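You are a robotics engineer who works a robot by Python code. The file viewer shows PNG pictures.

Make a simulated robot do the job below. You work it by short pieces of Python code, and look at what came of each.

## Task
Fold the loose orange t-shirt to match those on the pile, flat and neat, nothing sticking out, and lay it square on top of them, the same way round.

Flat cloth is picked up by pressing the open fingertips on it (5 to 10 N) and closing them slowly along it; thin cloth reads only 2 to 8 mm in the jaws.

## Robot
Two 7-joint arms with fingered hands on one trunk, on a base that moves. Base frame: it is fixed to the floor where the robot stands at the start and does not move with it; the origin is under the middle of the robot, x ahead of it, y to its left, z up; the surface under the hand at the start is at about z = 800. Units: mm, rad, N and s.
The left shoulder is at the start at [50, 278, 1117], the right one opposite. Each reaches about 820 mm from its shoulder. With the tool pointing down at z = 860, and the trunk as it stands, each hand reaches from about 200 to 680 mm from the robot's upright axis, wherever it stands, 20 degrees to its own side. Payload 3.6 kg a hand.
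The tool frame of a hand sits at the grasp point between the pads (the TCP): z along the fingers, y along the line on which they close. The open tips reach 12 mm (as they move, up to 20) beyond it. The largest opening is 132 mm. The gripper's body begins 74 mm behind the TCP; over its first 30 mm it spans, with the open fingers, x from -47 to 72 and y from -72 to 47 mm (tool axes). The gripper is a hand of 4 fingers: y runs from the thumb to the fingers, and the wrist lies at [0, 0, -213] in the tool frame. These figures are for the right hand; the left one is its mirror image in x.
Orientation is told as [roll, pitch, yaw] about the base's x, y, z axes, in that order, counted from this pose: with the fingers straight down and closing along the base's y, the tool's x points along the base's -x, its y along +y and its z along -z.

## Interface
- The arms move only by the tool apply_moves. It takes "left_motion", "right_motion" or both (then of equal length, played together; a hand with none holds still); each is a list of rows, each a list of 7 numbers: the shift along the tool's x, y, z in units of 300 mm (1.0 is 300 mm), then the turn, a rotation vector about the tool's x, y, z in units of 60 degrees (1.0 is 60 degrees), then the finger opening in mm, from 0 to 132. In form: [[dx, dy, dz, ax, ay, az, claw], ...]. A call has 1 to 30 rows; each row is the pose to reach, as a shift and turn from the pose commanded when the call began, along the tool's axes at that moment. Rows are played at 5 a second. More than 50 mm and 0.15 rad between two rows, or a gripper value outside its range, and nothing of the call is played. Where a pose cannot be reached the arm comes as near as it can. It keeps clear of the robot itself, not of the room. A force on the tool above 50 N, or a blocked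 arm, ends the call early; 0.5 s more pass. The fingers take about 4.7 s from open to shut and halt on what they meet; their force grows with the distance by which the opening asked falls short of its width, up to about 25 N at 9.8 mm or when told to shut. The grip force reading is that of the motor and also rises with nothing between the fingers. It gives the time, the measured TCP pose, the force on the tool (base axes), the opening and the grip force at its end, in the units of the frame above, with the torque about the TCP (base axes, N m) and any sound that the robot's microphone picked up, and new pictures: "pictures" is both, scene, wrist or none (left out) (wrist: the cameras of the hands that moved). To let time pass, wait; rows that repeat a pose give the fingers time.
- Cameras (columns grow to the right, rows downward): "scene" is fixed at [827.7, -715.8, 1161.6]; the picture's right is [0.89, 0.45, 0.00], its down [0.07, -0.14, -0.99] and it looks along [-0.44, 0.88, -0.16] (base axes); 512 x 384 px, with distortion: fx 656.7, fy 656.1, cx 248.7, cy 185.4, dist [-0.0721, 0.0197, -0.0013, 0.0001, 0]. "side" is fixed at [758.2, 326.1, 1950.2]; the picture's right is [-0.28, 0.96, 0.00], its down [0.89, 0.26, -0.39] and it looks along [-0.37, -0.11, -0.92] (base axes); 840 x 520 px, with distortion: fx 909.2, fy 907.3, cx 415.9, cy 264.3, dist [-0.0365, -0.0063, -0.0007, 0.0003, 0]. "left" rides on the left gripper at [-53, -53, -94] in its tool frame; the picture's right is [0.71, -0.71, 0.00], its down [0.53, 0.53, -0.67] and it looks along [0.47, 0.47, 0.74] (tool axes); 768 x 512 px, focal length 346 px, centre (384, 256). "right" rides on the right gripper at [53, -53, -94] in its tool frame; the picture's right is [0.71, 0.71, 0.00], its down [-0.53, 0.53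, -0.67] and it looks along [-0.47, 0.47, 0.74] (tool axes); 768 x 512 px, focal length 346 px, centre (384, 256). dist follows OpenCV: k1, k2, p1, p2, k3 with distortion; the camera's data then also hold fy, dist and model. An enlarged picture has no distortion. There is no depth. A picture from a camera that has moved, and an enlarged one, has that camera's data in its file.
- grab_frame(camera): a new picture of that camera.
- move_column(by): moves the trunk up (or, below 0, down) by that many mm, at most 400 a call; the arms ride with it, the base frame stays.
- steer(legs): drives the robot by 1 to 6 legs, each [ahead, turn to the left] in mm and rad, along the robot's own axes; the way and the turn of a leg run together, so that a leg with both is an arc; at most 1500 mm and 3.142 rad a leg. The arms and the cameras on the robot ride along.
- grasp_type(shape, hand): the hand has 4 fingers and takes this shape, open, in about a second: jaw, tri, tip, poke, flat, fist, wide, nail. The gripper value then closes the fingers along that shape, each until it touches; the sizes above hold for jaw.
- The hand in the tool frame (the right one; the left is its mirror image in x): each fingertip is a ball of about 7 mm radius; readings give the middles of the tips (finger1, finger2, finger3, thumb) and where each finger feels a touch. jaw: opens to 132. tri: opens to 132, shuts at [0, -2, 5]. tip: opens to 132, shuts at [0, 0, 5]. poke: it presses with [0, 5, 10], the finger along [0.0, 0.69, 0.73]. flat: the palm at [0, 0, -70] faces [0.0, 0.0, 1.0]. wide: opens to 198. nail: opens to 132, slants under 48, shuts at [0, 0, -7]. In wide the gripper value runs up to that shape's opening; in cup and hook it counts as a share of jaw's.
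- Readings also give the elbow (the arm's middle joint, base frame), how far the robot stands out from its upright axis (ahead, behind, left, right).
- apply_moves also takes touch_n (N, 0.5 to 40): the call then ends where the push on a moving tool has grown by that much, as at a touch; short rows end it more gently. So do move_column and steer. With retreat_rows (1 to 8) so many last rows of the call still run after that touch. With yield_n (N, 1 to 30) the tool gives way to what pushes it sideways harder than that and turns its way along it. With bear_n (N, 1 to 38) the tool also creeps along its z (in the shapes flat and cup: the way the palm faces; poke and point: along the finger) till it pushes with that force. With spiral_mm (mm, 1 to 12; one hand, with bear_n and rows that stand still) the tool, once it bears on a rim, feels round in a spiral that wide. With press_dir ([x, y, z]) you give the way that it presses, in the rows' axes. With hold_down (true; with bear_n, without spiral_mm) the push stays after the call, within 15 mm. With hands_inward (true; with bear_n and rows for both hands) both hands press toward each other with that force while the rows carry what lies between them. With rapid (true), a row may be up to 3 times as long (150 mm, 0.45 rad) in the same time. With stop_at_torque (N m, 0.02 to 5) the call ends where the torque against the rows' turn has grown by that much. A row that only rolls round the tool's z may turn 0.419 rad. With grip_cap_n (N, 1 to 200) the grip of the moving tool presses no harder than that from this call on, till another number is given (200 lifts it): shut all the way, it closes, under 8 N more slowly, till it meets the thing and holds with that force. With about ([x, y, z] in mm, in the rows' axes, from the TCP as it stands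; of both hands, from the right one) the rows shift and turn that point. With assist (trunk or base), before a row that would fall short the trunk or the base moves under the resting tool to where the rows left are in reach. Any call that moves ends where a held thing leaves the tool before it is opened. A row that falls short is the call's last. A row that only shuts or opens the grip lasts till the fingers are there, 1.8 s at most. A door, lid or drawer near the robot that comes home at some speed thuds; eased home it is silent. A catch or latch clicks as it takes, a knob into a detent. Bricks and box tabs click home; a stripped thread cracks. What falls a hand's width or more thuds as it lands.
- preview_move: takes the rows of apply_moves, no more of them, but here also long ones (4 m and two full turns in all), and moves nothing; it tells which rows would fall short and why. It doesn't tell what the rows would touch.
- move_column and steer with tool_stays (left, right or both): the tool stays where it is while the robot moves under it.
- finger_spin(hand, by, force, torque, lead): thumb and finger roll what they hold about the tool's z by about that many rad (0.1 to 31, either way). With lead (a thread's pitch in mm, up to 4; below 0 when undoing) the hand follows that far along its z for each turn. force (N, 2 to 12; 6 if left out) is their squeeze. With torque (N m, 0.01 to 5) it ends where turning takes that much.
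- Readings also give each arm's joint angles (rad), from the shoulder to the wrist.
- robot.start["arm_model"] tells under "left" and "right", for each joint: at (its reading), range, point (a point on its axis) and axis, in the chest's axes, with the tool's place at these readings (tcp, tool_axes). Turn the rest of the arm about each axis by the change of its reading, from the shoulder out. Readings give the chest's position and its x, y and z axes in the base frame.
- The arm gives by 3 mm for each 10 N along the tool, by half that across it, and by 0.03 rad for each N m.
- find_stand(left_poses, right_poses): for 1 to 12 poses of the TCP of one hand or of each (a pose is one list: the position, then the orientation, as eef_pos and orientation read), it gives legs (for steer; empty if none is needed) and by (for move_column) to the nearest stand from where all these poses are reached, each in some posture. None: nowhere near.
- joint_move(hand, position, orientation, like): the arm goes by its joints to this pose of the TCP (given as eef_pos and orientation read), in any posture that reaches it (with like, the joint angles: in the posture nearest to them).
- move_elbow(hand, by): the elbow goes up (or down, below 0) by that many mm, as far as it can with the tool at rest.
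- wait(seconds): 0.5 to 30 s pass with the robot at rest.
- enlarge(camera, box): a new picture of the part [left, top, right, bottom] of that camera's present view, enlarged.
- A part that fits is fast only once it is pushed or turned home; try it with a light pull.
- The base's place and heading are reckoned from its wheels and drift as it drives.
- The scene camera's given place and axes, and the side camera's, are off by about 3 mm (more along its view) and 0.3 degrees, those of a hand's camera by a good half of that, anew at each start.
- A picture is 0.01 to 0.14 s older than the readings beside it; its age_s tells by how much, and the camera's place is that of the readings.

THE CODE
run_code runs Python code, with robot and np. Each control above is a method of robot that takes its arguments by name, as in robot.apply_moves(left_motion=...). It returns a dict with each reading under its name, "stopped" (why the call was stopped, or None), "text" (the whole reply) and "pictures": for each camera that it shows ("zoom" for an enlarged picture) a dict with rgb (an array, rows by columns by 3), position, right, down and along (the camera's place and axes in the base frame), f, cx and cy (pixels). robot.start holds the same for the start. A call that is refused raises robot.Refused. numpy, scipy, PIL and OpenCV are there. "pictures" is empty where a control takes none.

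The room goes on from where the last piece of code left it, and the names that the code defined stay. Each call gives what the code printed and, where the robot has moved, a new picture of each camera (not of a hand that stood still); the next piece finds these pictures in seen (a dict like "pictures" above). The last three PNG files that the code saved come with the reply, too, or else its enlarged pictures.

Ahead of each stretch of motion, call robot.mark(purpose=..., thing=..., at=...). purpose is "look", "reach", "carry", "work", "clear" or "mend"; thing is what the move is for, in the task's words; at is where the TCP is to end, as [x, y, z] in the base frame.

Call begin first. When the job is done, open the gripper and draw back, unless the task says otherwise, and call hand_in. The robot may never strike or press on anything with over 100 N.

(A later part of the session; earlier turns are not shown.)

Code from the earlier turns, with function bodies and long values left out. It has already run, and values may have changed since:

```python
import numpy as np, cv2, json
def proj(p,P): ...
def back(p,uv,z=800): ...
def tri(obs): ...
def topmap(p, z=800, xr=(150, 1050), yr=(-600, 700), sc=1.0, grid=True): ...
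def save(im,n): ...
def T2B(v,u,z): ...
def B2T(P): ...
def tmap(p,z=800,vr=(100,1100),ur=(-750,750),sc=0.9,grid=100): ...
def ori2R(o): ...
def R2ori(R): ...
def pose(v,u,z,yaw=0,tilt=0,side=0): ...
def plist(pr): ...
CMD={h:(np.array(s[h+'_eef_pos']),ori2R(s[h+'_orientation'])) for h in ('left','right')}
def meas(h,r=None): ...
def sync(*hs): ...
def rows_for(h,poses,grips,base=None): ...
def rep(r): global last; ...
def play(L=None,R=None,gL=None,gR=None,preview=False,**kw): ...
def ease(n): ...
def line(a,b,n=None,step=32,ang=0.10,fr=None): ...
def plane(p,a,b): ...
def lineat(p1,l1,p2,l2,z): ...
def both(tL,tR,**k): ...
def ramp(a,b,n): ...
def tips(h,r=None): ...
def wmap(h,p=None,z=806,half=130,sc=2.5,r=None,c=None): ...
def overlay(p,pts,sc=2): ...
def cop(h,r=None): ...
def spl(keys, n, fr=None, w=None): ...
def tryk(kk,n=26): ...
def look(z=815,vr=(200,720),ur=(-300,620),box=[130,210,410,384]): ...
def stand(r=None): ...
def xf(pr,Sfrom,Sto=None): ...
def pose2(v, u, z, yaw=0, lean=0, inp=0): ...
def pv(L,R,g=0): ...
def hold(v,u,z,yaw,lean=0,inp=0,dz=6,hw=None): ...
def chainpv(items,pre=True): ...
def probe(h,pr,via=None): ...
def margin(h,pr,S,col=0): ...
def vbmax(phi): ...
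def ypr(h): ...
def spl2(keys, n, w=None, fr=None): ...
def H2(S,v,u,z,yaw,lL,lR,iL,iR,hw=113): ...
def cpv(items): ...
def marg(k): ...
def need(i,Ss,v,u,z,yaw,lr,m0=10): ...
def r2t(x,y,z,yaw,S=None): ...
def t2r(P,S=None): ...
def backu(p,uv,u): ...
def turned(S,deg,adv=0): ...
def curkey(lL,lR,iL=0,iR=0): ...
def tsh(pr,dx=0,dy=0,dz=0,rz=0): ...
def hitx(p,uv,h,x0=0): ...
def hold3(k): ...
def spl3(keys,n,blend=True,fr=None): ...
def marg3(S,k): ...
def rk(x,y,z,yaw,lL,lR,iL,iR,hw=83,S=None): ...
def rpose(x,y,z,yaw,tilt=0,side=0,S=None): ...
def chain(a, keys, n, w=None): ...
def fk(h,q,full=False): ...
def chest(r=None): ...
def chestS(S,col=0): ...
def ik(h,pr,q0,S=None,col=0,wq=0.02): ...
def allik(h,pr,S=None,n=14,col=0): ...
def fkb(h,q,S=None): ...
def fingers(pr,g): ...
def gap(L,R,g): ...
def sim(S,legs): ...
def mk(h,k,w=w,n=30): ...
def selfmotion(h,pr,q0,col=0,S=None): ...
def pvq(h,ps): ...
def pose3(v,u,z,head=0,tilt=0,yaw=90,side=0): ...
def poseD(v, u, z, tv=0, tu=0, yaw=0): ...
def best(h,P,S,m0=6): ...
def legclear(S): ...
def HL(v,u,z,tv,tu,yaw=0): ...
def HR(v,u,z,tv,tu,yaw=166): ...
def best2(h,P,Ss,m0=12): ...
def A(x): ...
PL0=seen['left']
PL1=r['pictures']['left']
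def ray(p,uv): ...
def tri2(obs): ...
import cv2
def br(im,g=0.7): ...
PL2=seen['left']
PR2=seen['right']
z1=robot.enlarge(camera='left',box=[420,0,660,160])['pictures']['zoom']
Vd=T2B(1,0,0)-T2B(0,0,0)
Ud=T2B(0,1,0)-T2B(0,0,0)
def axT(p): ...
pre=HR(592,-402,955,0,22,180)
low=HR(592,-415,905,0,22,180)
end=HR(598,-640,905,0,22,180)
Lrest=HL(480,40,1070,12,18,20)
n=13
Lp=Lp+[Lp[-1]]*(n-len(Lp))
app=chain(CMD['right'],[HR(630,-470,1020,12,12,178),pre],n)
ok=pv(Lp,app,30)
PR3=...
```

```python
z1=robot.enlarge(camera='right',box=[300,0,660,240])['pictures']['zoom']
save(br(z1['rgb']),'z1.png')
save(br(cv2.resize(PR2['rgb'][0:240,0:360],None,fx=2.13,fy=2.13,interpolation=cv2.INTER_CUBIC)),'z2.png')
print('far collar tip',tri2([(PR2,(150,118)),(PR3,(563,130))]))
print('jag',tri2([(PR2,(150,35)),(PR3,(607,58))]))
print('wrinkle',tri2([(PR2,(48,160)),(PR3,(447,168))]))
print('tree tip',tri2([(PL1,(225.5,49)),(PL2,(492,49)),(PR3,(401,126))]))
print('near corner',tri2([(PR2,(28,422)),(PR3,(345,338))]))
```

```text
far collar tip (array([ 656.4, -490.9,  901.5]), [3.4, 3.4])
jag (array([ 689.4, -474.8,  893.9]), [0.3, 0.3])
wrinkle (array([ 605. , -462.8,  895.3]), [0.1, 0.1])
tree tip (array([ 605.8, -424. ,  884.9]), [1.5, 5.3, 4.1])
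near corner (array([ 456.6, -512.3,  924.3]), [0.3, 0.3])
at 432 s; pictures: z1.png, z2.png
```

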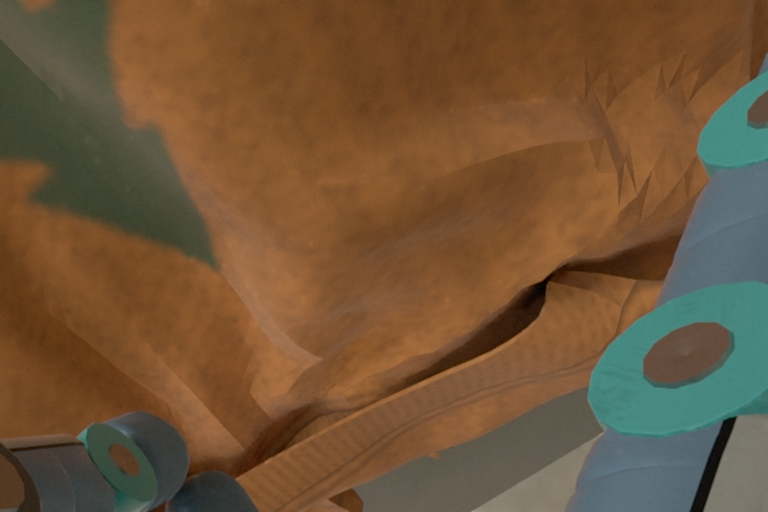

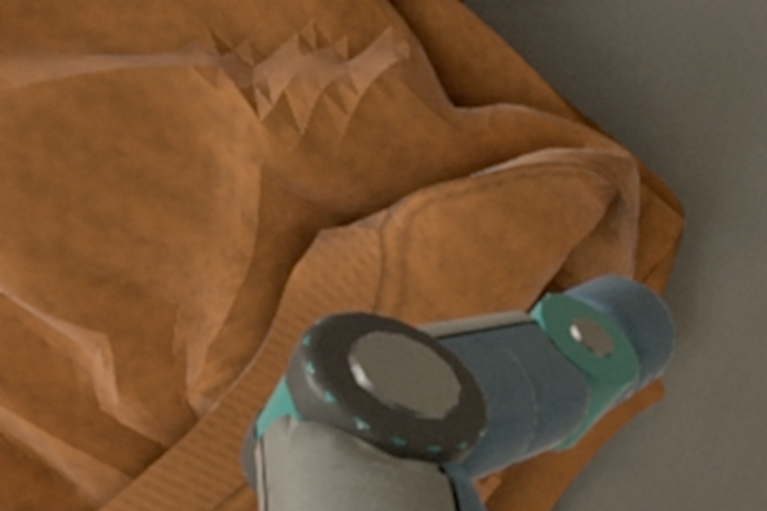

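```python
low=HR(592,-430,897,0,22,180)
robot.mark(purpose='reach',thing='collar of the orange t-shirt',at=[float(x) for x in low[0]])
r=play(R=line(CMD['right'],HR(592,-422,912,0,22,180),n=3),gR=0)
r=play(R=line(CMD['right'],low,n=3),gR=0,touch_n=1.5,pictures='wrist')
PR4=r['pictures']['right']
print([B2T(t).round() for t in tips('right')])
print(r['text'][-900:])
```

```text
t 433.5 stopped None
  left vuz [ 480.2   40.  1070. ] ori_t [-21.   -5.   20.9] F [ 0.6 -0.  -1. ] w 47.6 gf 0.0 q [ 1.66  0.98 -1.04  1.9  -1.35  1.43  0.01] elb [ 318.  358. 1197.]
  right vuz [ 591.3 -422.3  911.2] ori_t [ 2.180e+01 -1.000e-01 -1.798e+02] F [-0.2  0.1 -0.4] w 2.0 gf 2.9 q [ 1.78  1.1  -1.87  1.62 -1.48  1.47 -0.66] elb [ 392. -528. 1213.]
   right joints allow a turn about the tool's z of: [3.665, -2.269] | robot x, y, heading: [88.6, -79.1, 0.452]
t 434.8 stopped stopped in row 3 (right hand): the force on the tool changed by as much as was asked; the commanded pose now lies on the row's line, as far along as the tool got
  left vuz [ 480.2   39.9 1070. ] ori_t [-20.9  -5.   20.9] F [ 0.3 -0.3 -1. ] w 47.6 gf 0.0 q [ 1.66  0.98 -1.04  1.91 -1.35  1.43  0.01] elb [ 318.  358. 1197.]
  right vuz [ 592.3 -427.7  902.6] ori_t [ 2.170e+01 -1.000e-01 -1.798e+02] F [-0.1  0.1  0.1] w 0.0 gf 3.3 q [ 1.77  1.1  -1.87  1.61 -1.5   1.46 -0.66] elb [ 392. -530. 1208.]
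   right joints allow a turn about the tool's z of: [3.665, -2.269] | robot x, y, heading: [88.6, -79.1, 0.452] | stopped in row 3 (right hand): the force on the tool changed by as much as was asked; the commanded pose now lies on the row's line, as far along as the tool got
[array([ 681., -426.,  905.]), array([ 592., -433.,  900.]), array([ 510., -428.,  903.]), array([ 592., -425.,  897.])]
right_eef_pos: [701.1, -205.4, 902.6]
right_orientation: [0.379, -0.002, -2.798]
right_wrist_force: [-0.1, 0.1, 0.1]
right_moment: [-0.03, 0.0, 0.03]
right_grip_width: 0.0
right_grip_force: 3.3
right_shape: tip
right_fingertips: [[89.0, -0.3, -2.8], [-0.2, 4.1, 3.9], [-82.0, 0.2, 0.3], [-0.2, -5.0, 4.5]]
right_joint angles: [1.766, 1.1, -1.873, 1.613, -1.499, 1.456, -0.665]
right_elbow: [547.0, -368.9, 1207.9]
right joints allow a turn about the tool's z of: [3.665, -2.269]
trunk travel left (down, up): [-378.0, 298.0]
robot x, y, heading: [88.6, -79.1, 0.452]
stands out: [600.0, 260.0, 500.0, 540.0]
chest position: [96.5, -75.9, 1100.5]
chest axes: [[0.9002, 0.4327, -0.0489], [-0.4332, 0.9013, 0.0001], [0.0441, 0.0211, 0.9988]]
stopped in row 3 (right hand): the force on the tool changed by as much as was asked; the commanded pose now lies on the row's line, as far along as the tool got
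at 435 s; pictures: scene, right, side
```

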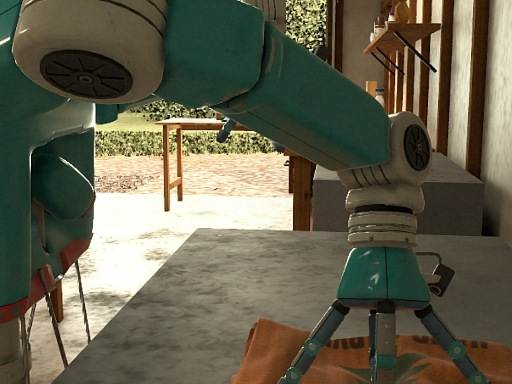

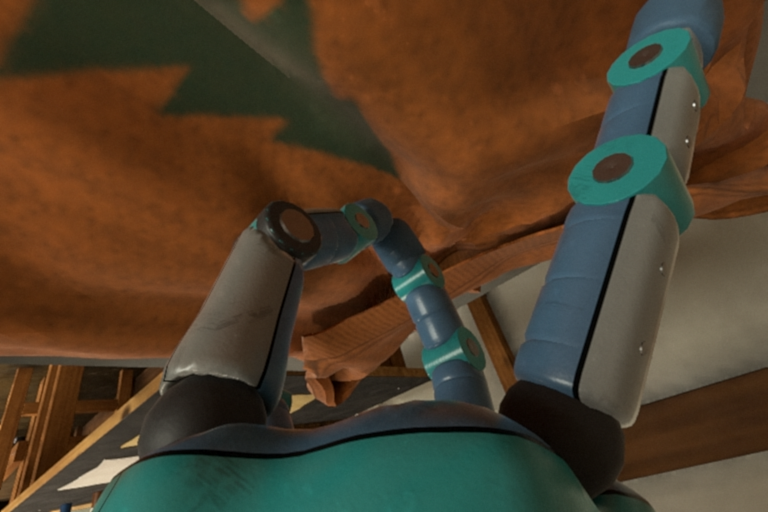

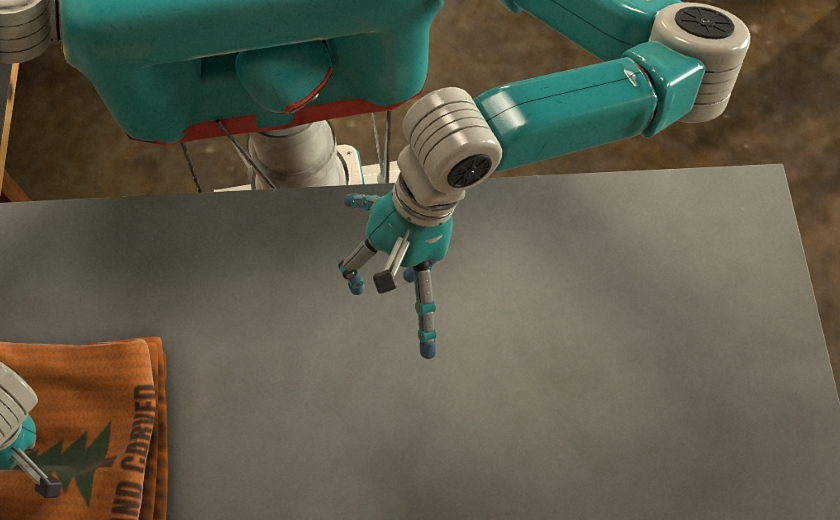

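```python
mid=HR(594,-535,902,0,22,180)
robot.mark(purpose='work',thing='collar of the orange t-shirt',at=[float(x) for x in mid[0]])
r=play(R=line(CMD['right'],mid,n=10),gR=0,pictures='wrist')
PR5=r['pictures']['right']
print([B2T(t).round() for t in tips('right')])
```

```text
t 437.2 stopped None
  left vuz [ 480.1   40.  1070. ] ori_t [-20.9  -5.   21. ] F [ 0.3 -0.2 -0.8] w 47.6 gf 0.2 q [ 1.66  0.98 -1.04  1.9  -1.35  1.43  0.01] elb [ 318.  358. 1197.]
  right vuz [ 593.  -534.7  902.3] ori_t [ 2.210e+01 -1.000e-01 -1.799e+02] F [-0.2  0.5 -0.1] w 0.0 gf 25.0 q [ 1.71  1.3  -1.89  1.58 -1.57  1.41 -0.89] elb [ 354. -583. 1203.]
   right joints allow a turn about the tool's z of: [3.84, -2.094] | robot x, y, heading: [88.6, -79.1, 0.452]
[array([ 675., -535.,  900.]), array([ 593., -541.,  899.]), array([ 516., -536.,  899.]), array([ 593., -534.,  898.])]
at 437 s; pictures: scene, right, side
```

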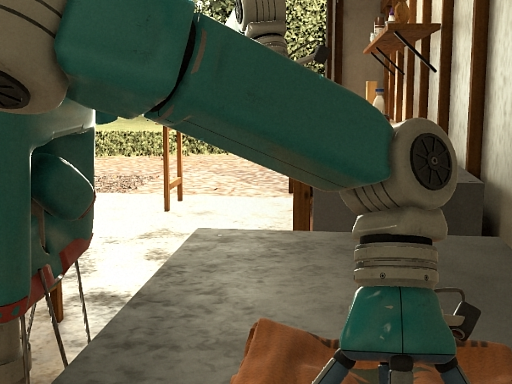

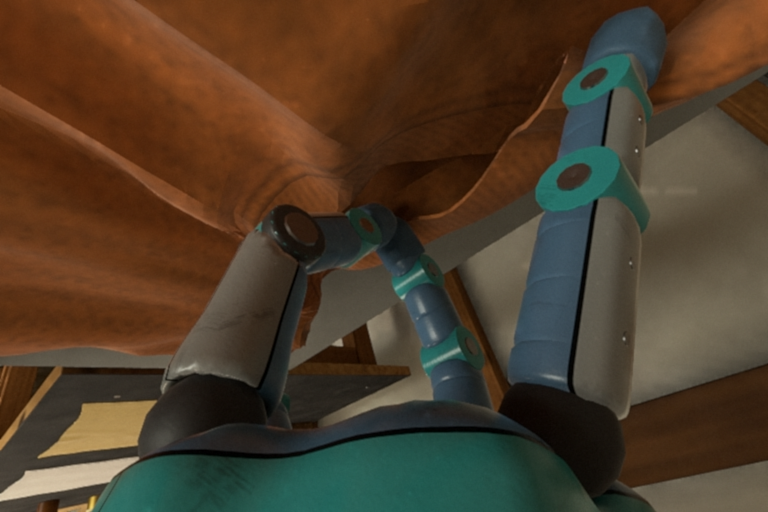

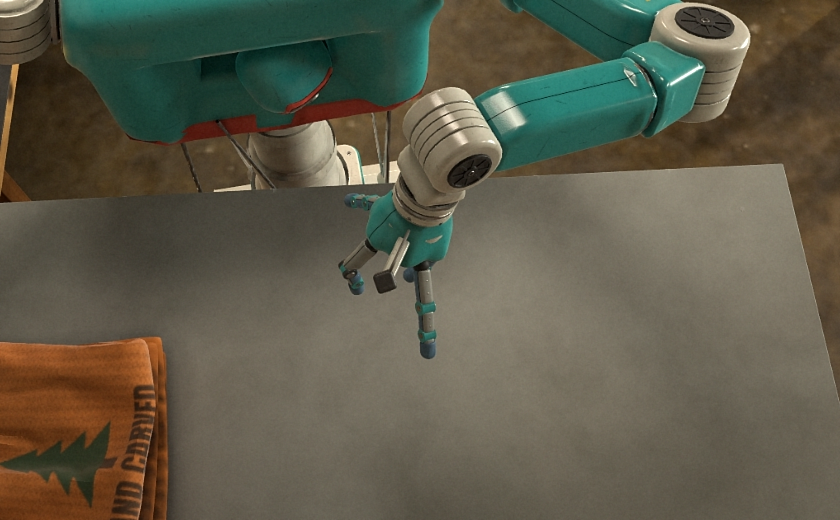

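```python
PS0=seen['side']
e1=HR(595,-585,902,0,18,180); e2=HR(596,-622,906,0,12,180)
path=chain(CMD['right'],[e1,e2],9)
print(pv(None,path,0))
robot.mark(purpose='work',thing='collar of the orange t-shirt',at=[float(x) for x in e2[0]])
r=play(R=path,gR=0,pictures='wrist')
PR6=r['pictures']['right']
print([B2T(t).round() for t in tips('right')])
```

```text
every row is in reach
True
t 439.5 stopped None
  left vuz [ 480.1   40.1 1070. ] ori_t [-20.9  -5.   21. ] F [ 0.7 -0.2 -1. ] w 47.6 gf 0.1 q [ 1.66  0.98 -1.04  1.9  -1.35  1.43  0.01] elb [ 318.  358. 1197.]
  right vuz [ 595.2 -621.3  906.4] ori_t [ 12.2   0.2 179.9] F [-0.1  0.3 -0.1] w 3.2 gf 3.7 q [ 1.65  1.45 -1.88  1.38 -1.41  1.3  -1.26] elb [ 318. -617. 1197.]
   right joints allow a turn about the tool's z of: [4.189, -1.745] | robot x, y, heading: [88.6, -79.1, 0.452]
[array([ 678., -622.,  906.]), array([ 595., -626.,  904.]), array([ 516., -621.,  902.]), array([ 595., -616.,  901.])]
at 439 s; pictures: scene, right, side
```

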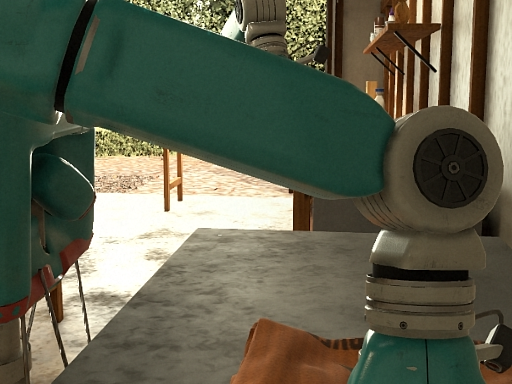

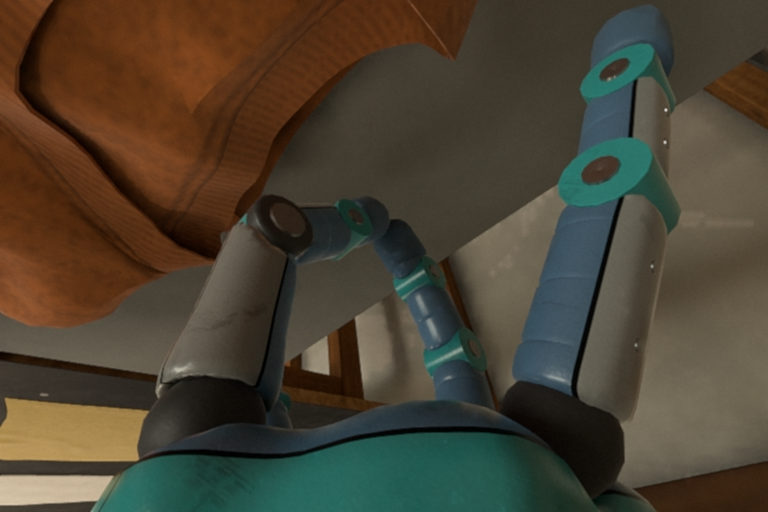

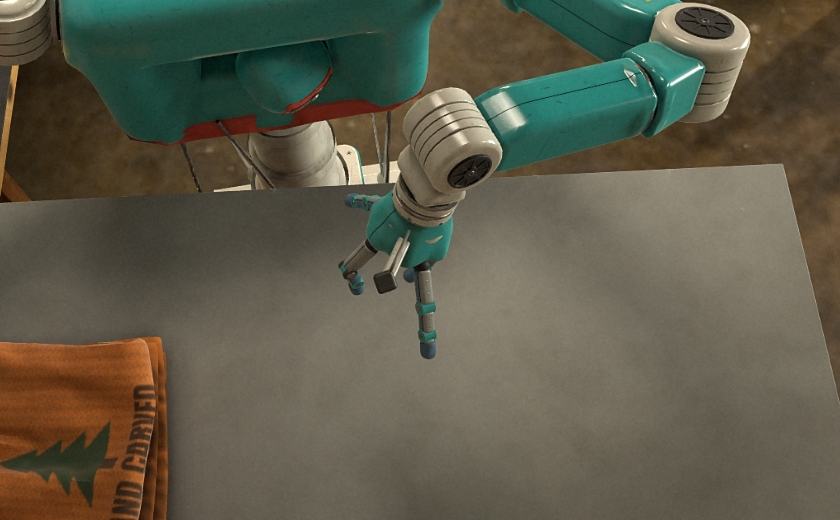

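```python
mask=np.zeros((512,768),np.uint8)
cv2.fillPoly(mask,[np.array([(90,512),(135,440),(155,375),(235,220),(262,188),(350,190),(396,200),(430,245),(450,268),(486,350),(497,400),(510,380),(555,180),(578,80),(596,10),(650,0),(680,40),(686,220),(640,420),(680,512)])],1)
def camof(p,h='right'):
    P,R=p; s=1 if h=='right' else -1
    return dict(position=P+R@np.array([53*s,-53,-94.]),right=R@np.array([.7071,.7071*s,0]),down=R@np.array([-.526*s,.526,-.668]),along=R@np.array([-.472*s,.472,.744]),f=346,cx=384,cy=256)
G=np.array([T2B(v,u,875) for v in np.linspace(440,755,10) for u in np.linspace(-630,-245,12)])
def cover(p,G=G):
    c=camof(p); d=G-c['position']; zc=d@c['along']; x=384+346*(d@c['right'])/zc; y=256+346*(d@c['down'])/zc
    ok=(zc>0)&(x>2)&(x<765)&(y>2)&(y<510)
    xi=np.clip(x,0,767).astype(int); yi=np.clip(y,0,511).astype(int)
    return (ok&(mask[yi,xi]==0)).mean(), B2T(c['position'])
S=stand(); res=[]
import itertools
for v,u,z,tv,tu,yaw in itertools.product((540,590,640),(-620,-560,-500,-440),(1120,1170,1220),(10,20,30,40),(-40,-30,-20,-10,0),(135,150,165,180)):
    p=HR(v,u,z,tv,tu,yaw)
    m=margin('right',p,S)
    if m<10: continue
    cv_,c=cover(p); res.append((round(cv_,2),v,u,z,tv,tu,yaw,round(float(m)),c.round().tolist()))
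res.sort(key=lambda x:-x[0])
for zz in (1120,1170,1220):
    for x in [y for y in res if y[3]==zz][:6]: print(x)
```

```text
(np.float64(0.74), 540, -620, 1120, 40, 0, 135, 200, [537.0, -620.0, 1240.0])
(np.float64(0.73), 540, -620, 1120, 40, -30, 165, 139, [526.0, -642.0, 1237.0])
(np.float64(0.73), 540, -620, 1120, 40, -20, 150, 158, [534.0, -640.0, 1238.0])
(np.float64(0.72), 540, -620, 1120, 40, -40, 180, 120, [514.0, -646.0, 1234.0])
(np.float64(0.72), 540, -620, 1120, 40, -10, 135, 179, [537.0, -639.0, 1239.0])
(np.float64(0.72), 540, -620, 1120, 40, -10, 150, 179, [534.0, -620.0, 1240.0])
(np.float64(0.75), 540, -620, 1170, 40, -10, 150, 157, [534.0, -620.0, 1290.0])
(np.float64(0.74), 540, -620, 1170, 30, -30, 150, 93, [556.0, -657.0, 1283.0])
(np.float64(0.74), 540, -620, 1170, 30, -20, 135, 110, [559.0, -657.0, 1283.0])
(np.float64(0.73), 540, -620, 1170, 30, -40, 180, 79, [534.0, -646.0, 1287.0])
(np.float64(0.73), 540, -620, 1170, 30, -30, 135, 93, [560.0, -675.0, 1275.0])
(np.float64(0.73), 540, -620, 1170, 30, -30, 165, 93, [547.0, -641.0, 1288.0])
(np.float64(0.8), 540, -620, 1220, 30, -30, 135, 70, [560.0, -675.0, 1325.0])
(np.float64(0.8), 540, -620, 1220, 30, 0, 135, 118, [558.0, -620.0, 1339.0])
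(np.float64(0.8), 540, -560, 1220, 30, -20, 135, 119, [559.0, -597.0, 1333.0])
(np.float64(0.79), 540, -500, 1220, 30, -10, 135, 157, [558.0, -519.0, 1337.0])
(np.float64(0.78), 540, -620, 1220, 20, -40, 150, 32, [576.0, -673.0, 1322.0])
(np.float64(0.78), 540, -620, 1220, 20, -40, 180, 32, [554.0, -645.0, 1337.0])
at 439 s; pictures: none, as the robot has not moved
```

```python
Gc=np.array([T2B(v,u,875) for v in np.linspace(440,755,12) for u in np.linspace(-625,-450,8)])
res=[]
for v,u,z,tv,tu,yaw in itertools.product((560,600,640,680),(-640,-600,-560),(1060,1100),(10,20,30),(-30,-20,-10,0),(150,165,180,195)):
    p=HR(v,u,z,tv,tu,yaw); m=margin('right',p,S)
    if m<10: continue
    cv_,c=cover(p,Gc); res.append((round(float(cv_),2),round(float(cover(p)[0]),2),v,u,z,tv,tu,yaw,round(float(m)),c.round().tolist()))
res.sort(key=lambda x:-x[0]-0.5*x[1])
for x in res[:8]: print(x)
x=res[0]; tgt=HR(*x[2:8])
path=chain(CMD['right'],[HR(596,-628,945,3,6,180),tgt],11)
if pv(None,path,0):
    robot.mark(purpose='clear',thing='orange t-shirt',at=[float(q) for q in tgt[0]])
    r=play(R=path,gR=6,pictures='wrist')
    PR7=r['pictures']['right']
    save(br(tmap(PR7,z=880,vr=(400,800),ur=(-700,-230),sc=2.0,grid=50)),'m1.png')
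```

```text
(0.81, 0.54, 600, -640, 1100, 30, -30, 195, 65, [579.0, -633.0, 1218.0])
(0.8, 0.53, 560, -640, 1100, 30, -30, 195, 91, [539.0, -633.0, 1218.0])
(0.8, 0.53, 640, -640, 1100, 30, -30, 195, 37, [619.0, -633.0, 1218.0])
(0.83, 0.46, 640, -640, 1060, 30, -30, 195, 46, [619.0, -633.0, 1178.0])
(0.84, 0.42, 640, -640, 1100, 30, -20, 195, 55, [621.0, -613.0, 1216.0])
(0.83, 0.43, 600, -640, 1100, 30, -20, 195, 84, [581.0, -613.0, 1216.0])
(0.83, 0.43, 640, -640, 1100, 20, -20, 195, 25, [640.0, -613.0, 1217.0])
(0.81, 0.46, 600, -640, 1060, 30, -30, 195, 74, [579.0, -633.0, 1178.0])
every row is in reach
t 442.7 stopped None
  left vuz [ 479.9   40.2 1070.1] ori_t [-20.9  -5.   21. ] F [ 0.2 -0.3 -1.1] w 47.6 gf 0.2 q [ 1.66  0.98 -1.04  1.9  -1.35  1.43  0.01] elb [ 317.  359. 1197.]
  right vuz [ 597.9 -639.  1099.8] ori_t [ -24.3   36.2 -173. ] F [-0.5  0.2 -0.4] w 7.5 gf 0.0 q [ 1.65  1.81 -1.56  1.18 -0.68  1.27 -2.07] elb [ 219. -661. 1214.]
   right joints allow a turn about the tool's z of: [5.061, -0.873] | robot x, y, heading: [88.6, -79.1, 0.452]
at 443 s; pictures: scene, right, side, m1.png
```

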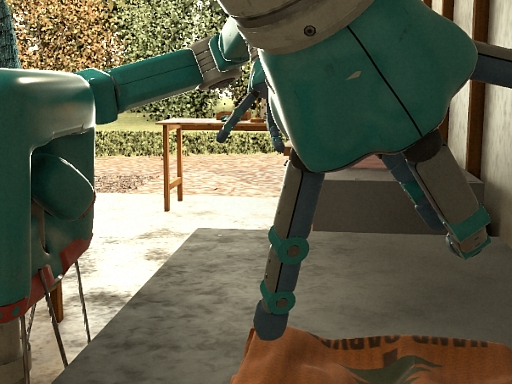

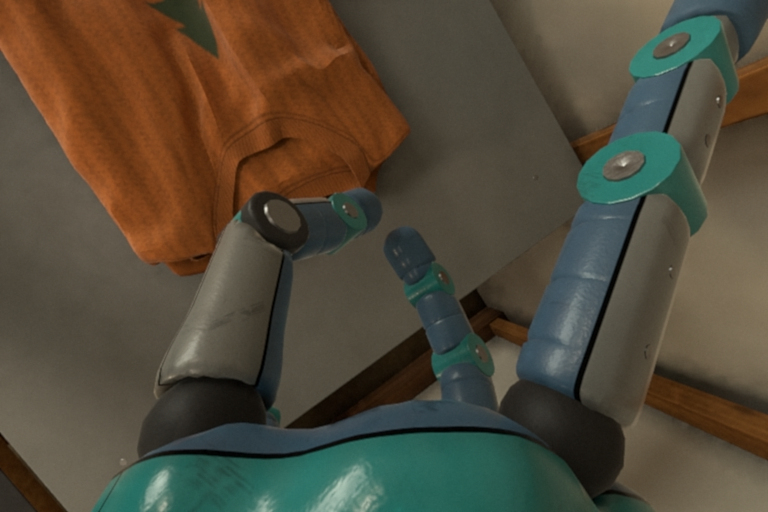

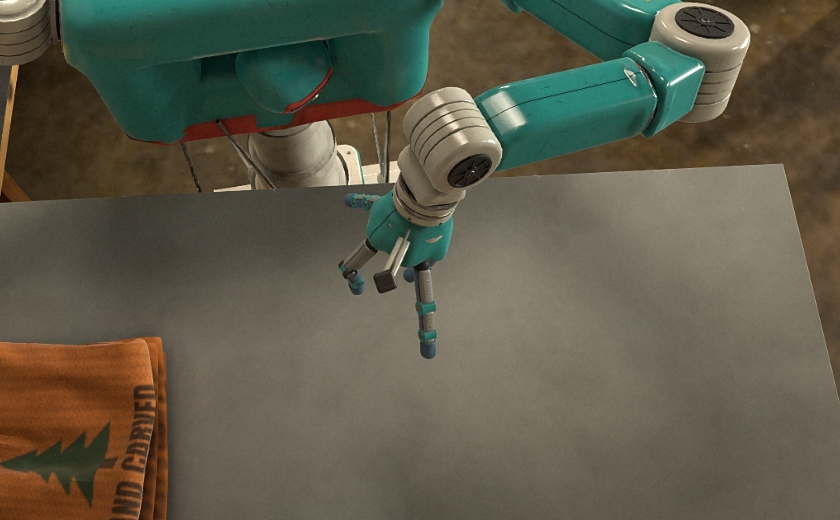

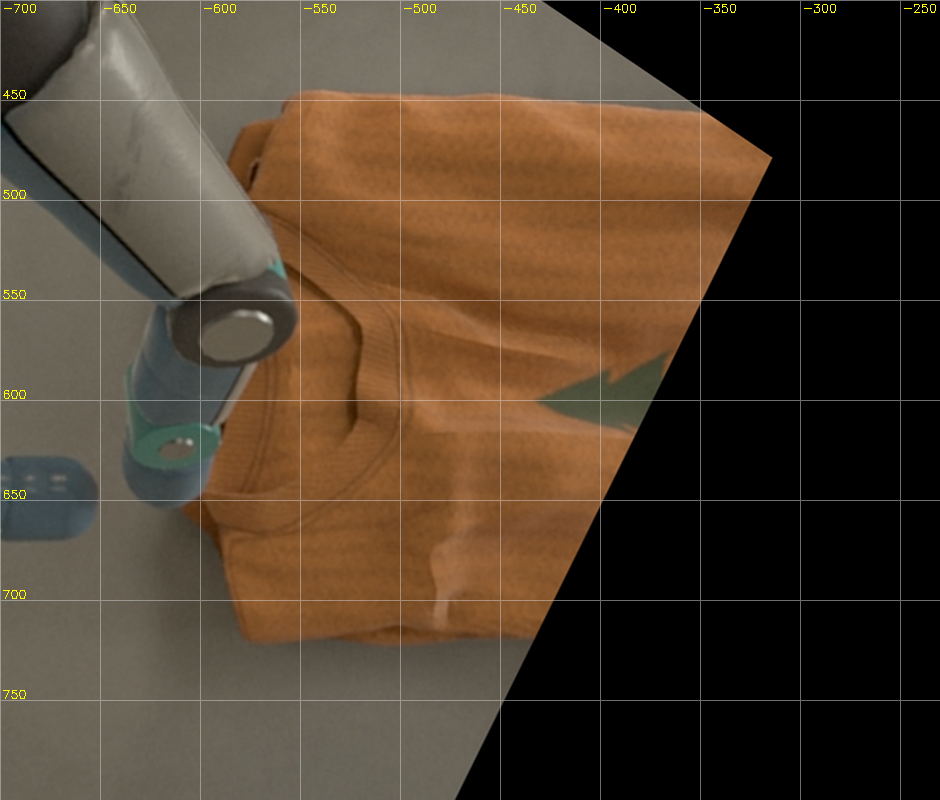

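```python
z1=robot.enlarge(camera='right',box=[0,0,450,300])['pictures']['zoom']
z2=robot.enlarge(camera='side',box=[0,320,260,520])['pictures']['zoom']
z3=robot.enlarge(camera='scene',box=[200,280,512,384])['pictures']['zoom']
save(br(z1['rgb']),'z1.png'); save(br(z2['rgb']),'z2.png'); save(br(z3['rgb']),'z3.png')
```

```text
at 443 s; pictures: z1.png, z2.png, z3.png
```

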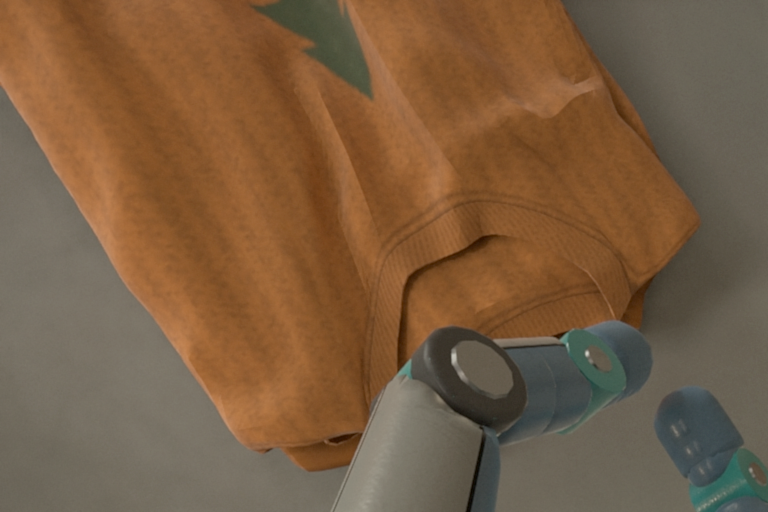

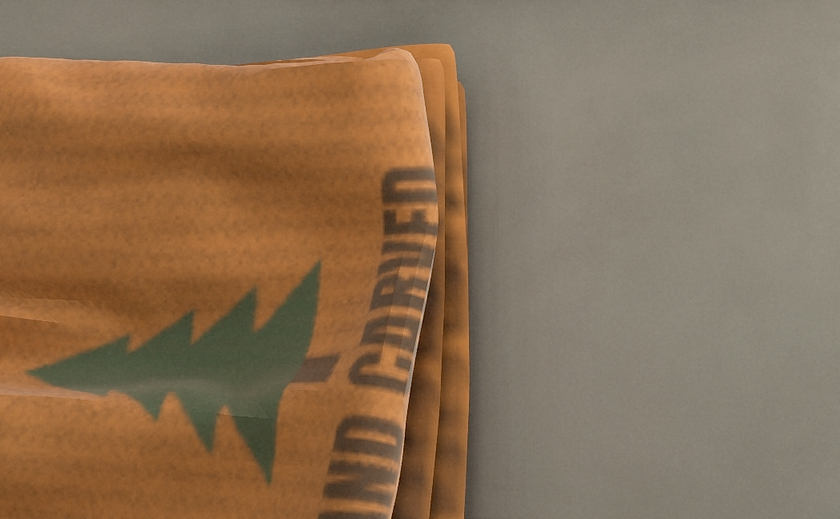

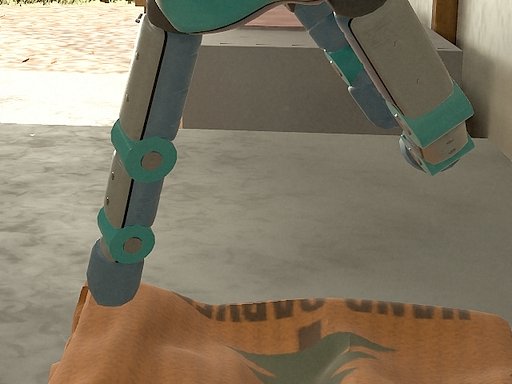

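```python
def crop(p,box,s=5): 
    return br(cv2.resize(np.ascontiguousarray(p['rgb'][box[1]:box[3],box[0]:box[2]]),None,fx=s,fy=s,interpolation=cv2.INTER_CUBIC))
save(crop(PL1,(150,170,370,330),4),'c1.png')
save(crop(PL2,(260,0,500,280),3),'c2.png')
z4=robot.enlarge(camera='scene',box=[220,290,345,384])['pictures']['zoom']
save(br(z4['rgb']),'c3.png')
for n_,p_ in (('PL1',PL1),('PL2',PL2),('z2',z2),('z3',z3),('z4',z4)): print(n_,B2T(np.array(p_['position'])).round())
# lettering: top of D (near end)
print('D corner', tri2([(PL2,(391,207)),(z2,(411,166))]))
print('tree base', tri2([(PL2,(377,95)),(z2,(337,368))]), tri2([(z3,(310,328)),(z2,(337,368))]))
print('tree far tip', tri2([(PL2,(376,27)),(z2,(271,485))]), tri2([(z3,(396,350)),(z2,(271,485))]))
print('tree near tip', tri2([(PL2,(404,147)),(z2,(320,261))]), tri2([(z3,(226,346)),(z2,(320,261))]))
```

```text
PL1 [ 504. -356. 1205.]
PL2 [ 572. -166. 1205.]
z2 [ 824.   54. 1950.]
z3 [ 541. -951. 1162.]
z4 [ 541. -951. 1162.]
D corner (array([ 525.3, -245. ,  922.5]), [0.1, 0.1])
tree base (array([ 611.6, -279. ,  907.5]), [1.8, 1.8]) (array([ 606.8, -286.5,  878. ]), [0.7, 0.7])
tree far tip (array([ 660.2, -306. ,  901. ]), [1.4, 1.4]) (array([ 657.2, -312.6,  877.6]), [0.2, 0.2])
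tree near tip (array([ 562.9, -287.4,  903.7]), [2.1, 2.1]) (array([ 553.5, -300.9,  868.9]), [0.0, 0.0])
at 443 s; pictures: c1.png, c2.png, c3.png
```

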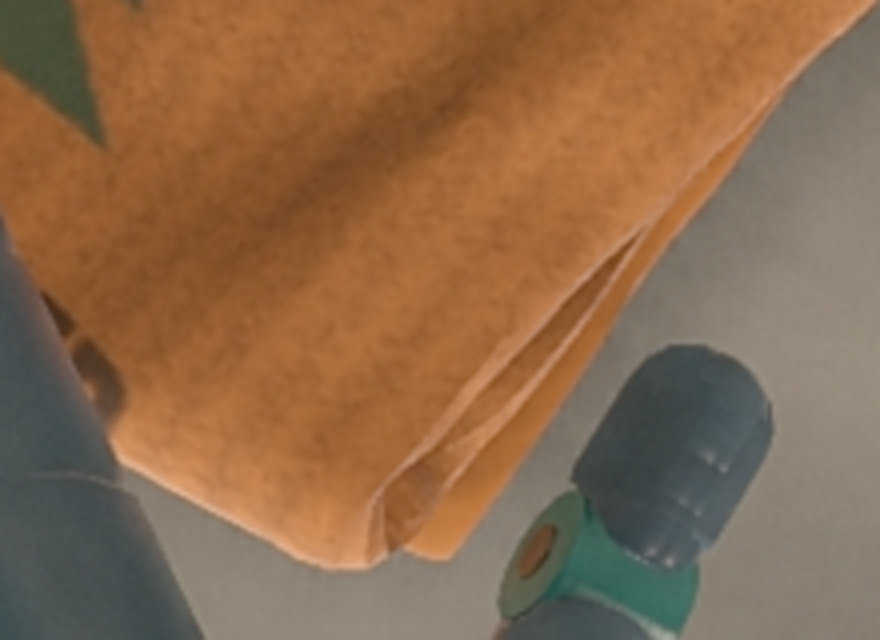

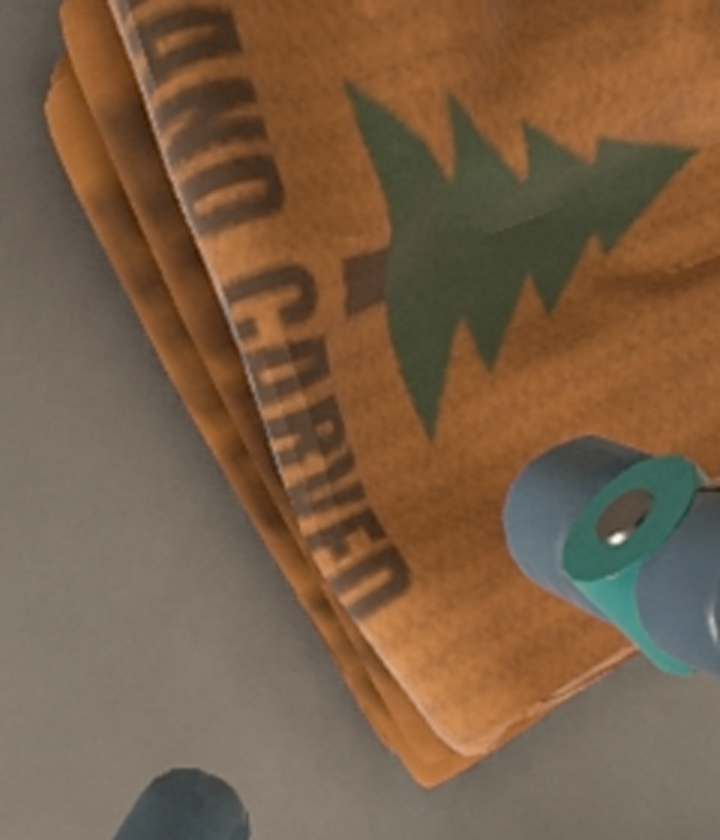

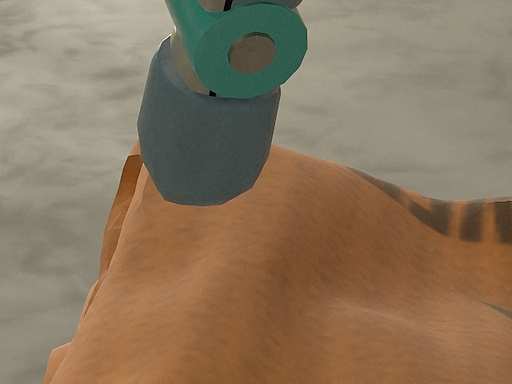

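```python
def onplane_u(p,uv,u0):
    o,d=ray(p,uv); t=(u0-B2T(o)[1])/(d@Ud); return B2T(o+t*d).round(1)
sc=seen['scene'] if 'scene' in seen else None
for nm,uv,u0 in (('near puff',(150,285),-258),('dip',(215,305),-256),('mid',(330,297),-262),('far',(480,310),-272)):
    print(nm,onplane_u(z3,uv,u0))
Gf=np.array([T2B(v,u,875) for v in np.linspace(440,755,12) for u in np.linspace(-480,-240,8)])
res=[]
for v,u,z,tv,tu,yaw in itertools.product((520,560,600),(-520,-470,-420,-370),(1130,1170),(15,25,35),(-35,-25,-15),(150,165,180,195)):
    p=HR(v,u,z,tv,tu,yaw); m=margin('right',p,S)
    if m<10: continue
    cv_,c=cover(p,Gf); res.append((round(float(cv_),2),round(float(cover(p)[0]),2),v,u,z,tv,tu,yaw,round(float(m)),c.round().tolist()))
res.sort(key=lambda x:-x[0]-0.3*x[1])
for x in res[:8]: print(x)
```

```text
near puff [ 501.8 -258.   890.9]
dip [ 546.3 -256.   877.9]
mid [ 622.2 -262.   890. ]
far [ 716.3 -272.   889.9]
(0.82, 0.68, 520, -520, 1170, 25, -35, 195, 149, [509.0, -524.0, 1290.0])
(0.82, 0.68, 520, -520, 1170, 35, -35, 195, 179, [489.0, -524.0, 1286.0])
(0.84, 0.6, 600, -520, 1170, 35, -25, 195, 135, [570.0, -503.0, 1285.0])
(0.82, 0.63, 560, -520, 1170, 35, -25, 195, 164, [530.0, -503.0, 1285.0])
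(0.8, 0.69, 520, -520, 1170, 35, -25, 180, 191, [505.0, -516.0, 1289.0])
(0.82, 0.6, 600, -520, 1130, 35, -35, 195, 138, [569.0, -524.0, 1246.0])
(0.81, 0.63, 560, -520, 1130, 35, -35, 195, 168, [529.0, -524.0, 1246.0])
(0.8, 0.65, 520, -520, 1130, 35, -35, 195, 196, [489.0, -524.0, 1246.0])
at 443 s; pictures: none, as the robot has not moved
```

```python
tgt=HR(525,-510,1170,27,-33,193)
path=chain(CMD['right'],[tgt],7)
if pv(None,path,6):
    robot.mark(purpose='clear',thing='orange t-shirt',at=[float(q) for q in tgt[0]])
    r=play(R=path,gR=6,pictures='wrist')
    PR8=r['pictures']['right']
    z5=robot.enlarge(camera='right',box=[0,0,480,320])['pictures']['zoom']
    save(br(z5['rgb']),'z1.png')
    save(br(tmap(PR8,z=880,vr=(400,800),ur=(-700,-200),sc=2.0,grid=50)),'m1.png')
    save(br(tmap(z2,z=880,vr=(400,800),ur=(-700,-200),sc=2.0,grid=50)),'m2.png')
```

```text
every row is in reach
t 444.6 stopped None
  left vuz [ 479.9   40.1 1070.1] ori_t [-20.9  -5.   21. ] F [ 0.7  0.2 -0.7] w 47.6 gf 0.1 q [ 1.66  0.98 -1.04  1.9  -1.35  1.43  0.01] elb [ 317.  359. 1197.]
  right vuz [ 523.  -508.1 1168.6] ori_t [ -29.    32.7 -175.8] F [-0.4  0.  -0.6] w 7.5 gf 0.0 q [ 1.77  1.98 -1.34  1.73 -0.81  1.28 -1.49] elb [ 165. -669. 1221.]
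   right joints allow a turn about the tool's z of: [4.363, -1.396] | robot x, y, heading: [88.6, -79.1, 0.452]
at 445 s; pictures: scene, right, side, z1.png, m1.png, m2.png
```

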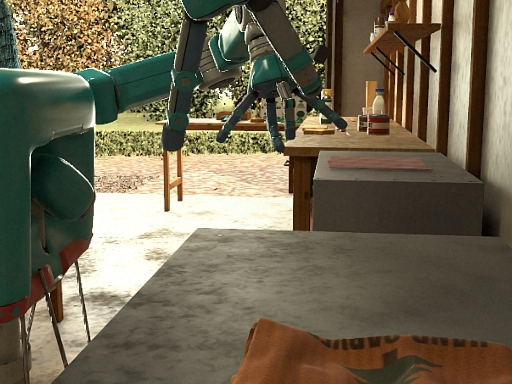

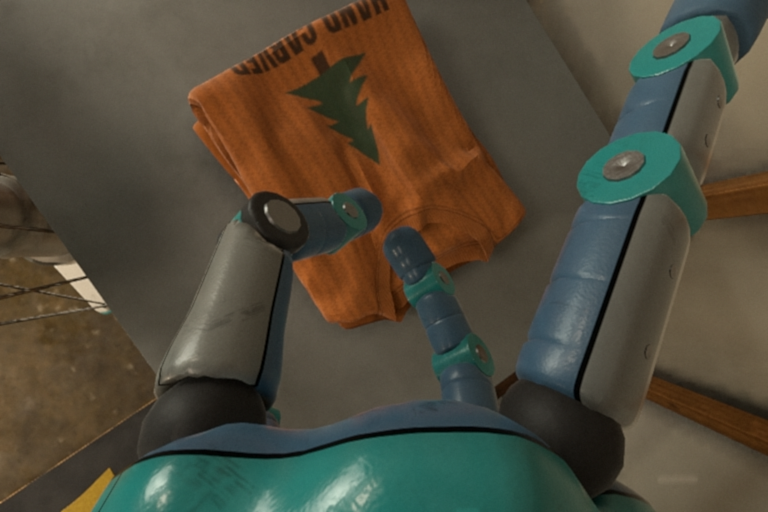

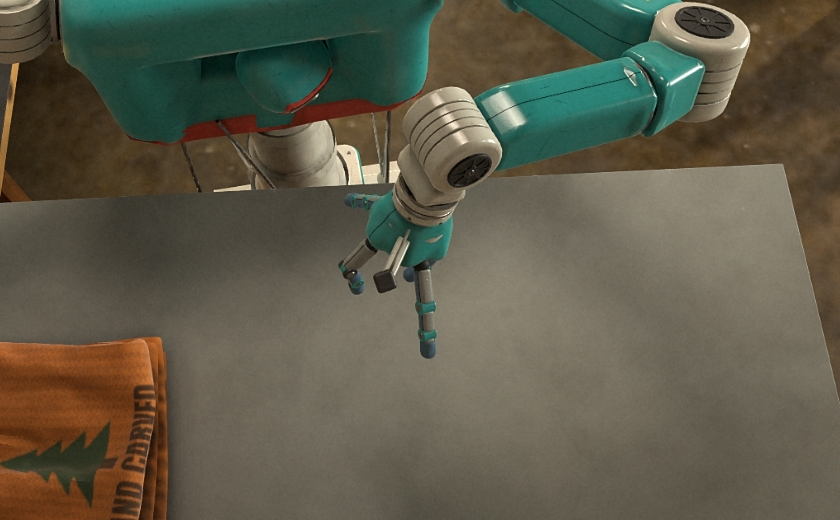

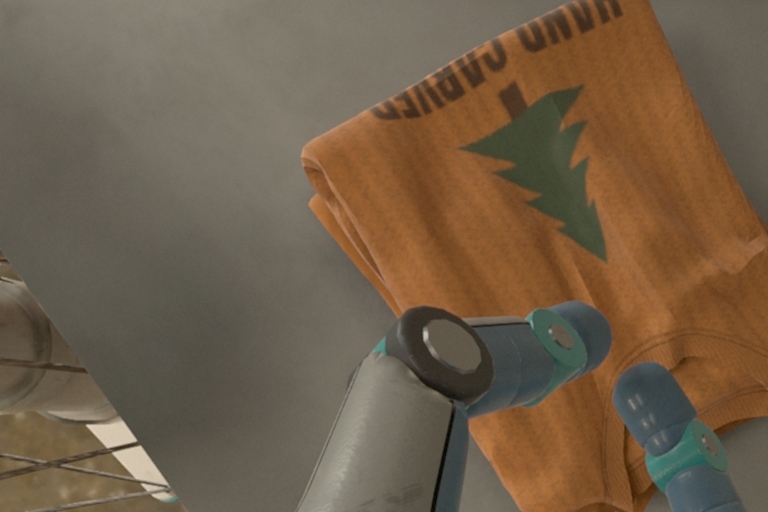

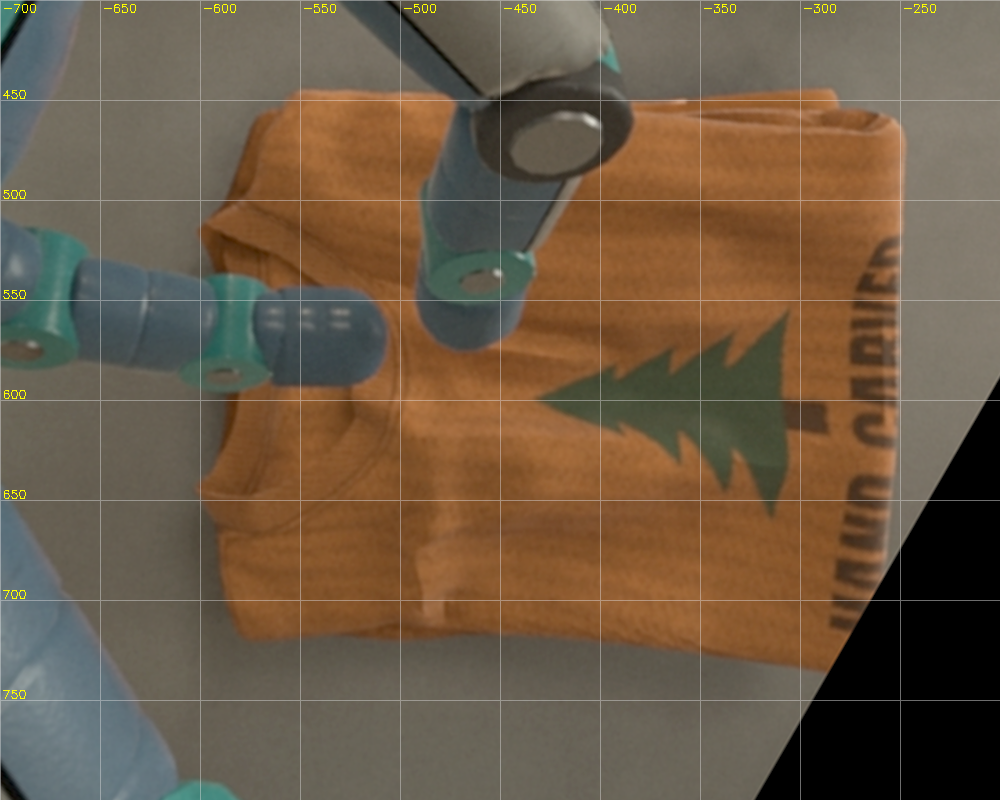

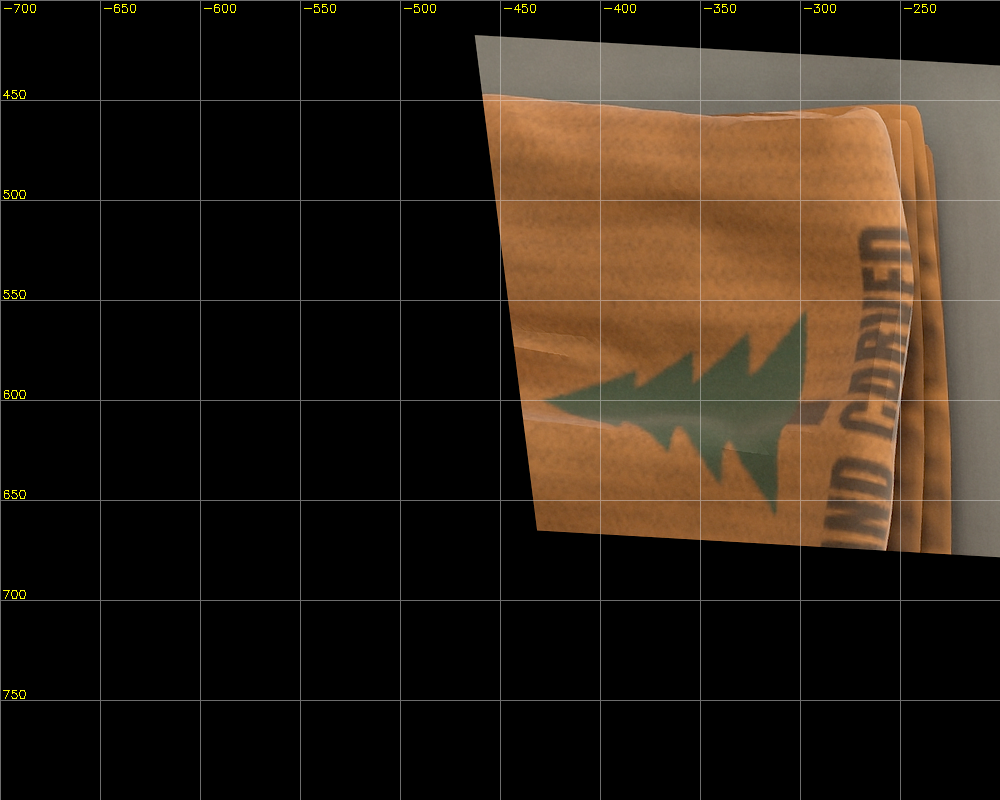

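```python
tgt=HR(400,-470,1160,42,-32,190)
c=camof(tgt)
for q in ((745,-250,880),(450,-250,880),(720,-600,880)):
    d=T2B(*q)-c['position']; zc=d@c['along']; print(q,round(384+346*(d@c['right'])/zc),round(256+346*(d@c['down'])/zc))
print(margin('right',tgt,S))
path=chain(CMD['right'],[tgt],9)
if pv(None,path,60):
    robot.mark(purpose='clear',thing='orange t-shirt',at=[float(q) for q in tgt[0]])
    r=play(R=path,gR=list(ramp(12,64,9)),pictures='wrist')
    PR9=r['pictures']['right']
    z6=robot.enlarge(camera='right',box=[140,0,560,280])['pictures']['zoom']
    save(br(z6['rgb']),'z1.png')
    save(br(tmap(PR9,z=880,vr=(400,800),ur=(-700,-200),sc=2.0,grid=50)),'m1.png')
```

```text
(745, -250, 880) 413 6
(450, -250, 880) 232 115
(720, -600, 880) 561 211
306.62020652598403
every row is in reach
t 446.9 stopped None
  left vuz [ 479.8   40.3 1070.1] ori_t [-20.9  -5.   21. ] F [ 0.8 -0.2 -1. ] w 47.6 gf 0.0 q [ 1.66  0.98 -1.04  1.9  -1.35  1.43  0.01] elb [ 317.  359. 1197.]
  right vuz [ 398.4 -467.8 1158.4] ori_t [-30.7  45.2 177.1] F [-0.1  0.3 -0.2] w 63.8 gf 0.0 q [ 1.85  2.5  -1.3   2.35 -0.81  1.02 -1.35] elb [  10. -656. 1177.]
   right joints allow a turn about the tool's z of: [4.538, -1.92] | robot x, y, heading: [88.6, -79.1, 0.452]
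at 447 s; pictures: scene, right, side, z1.png, m1.png
```

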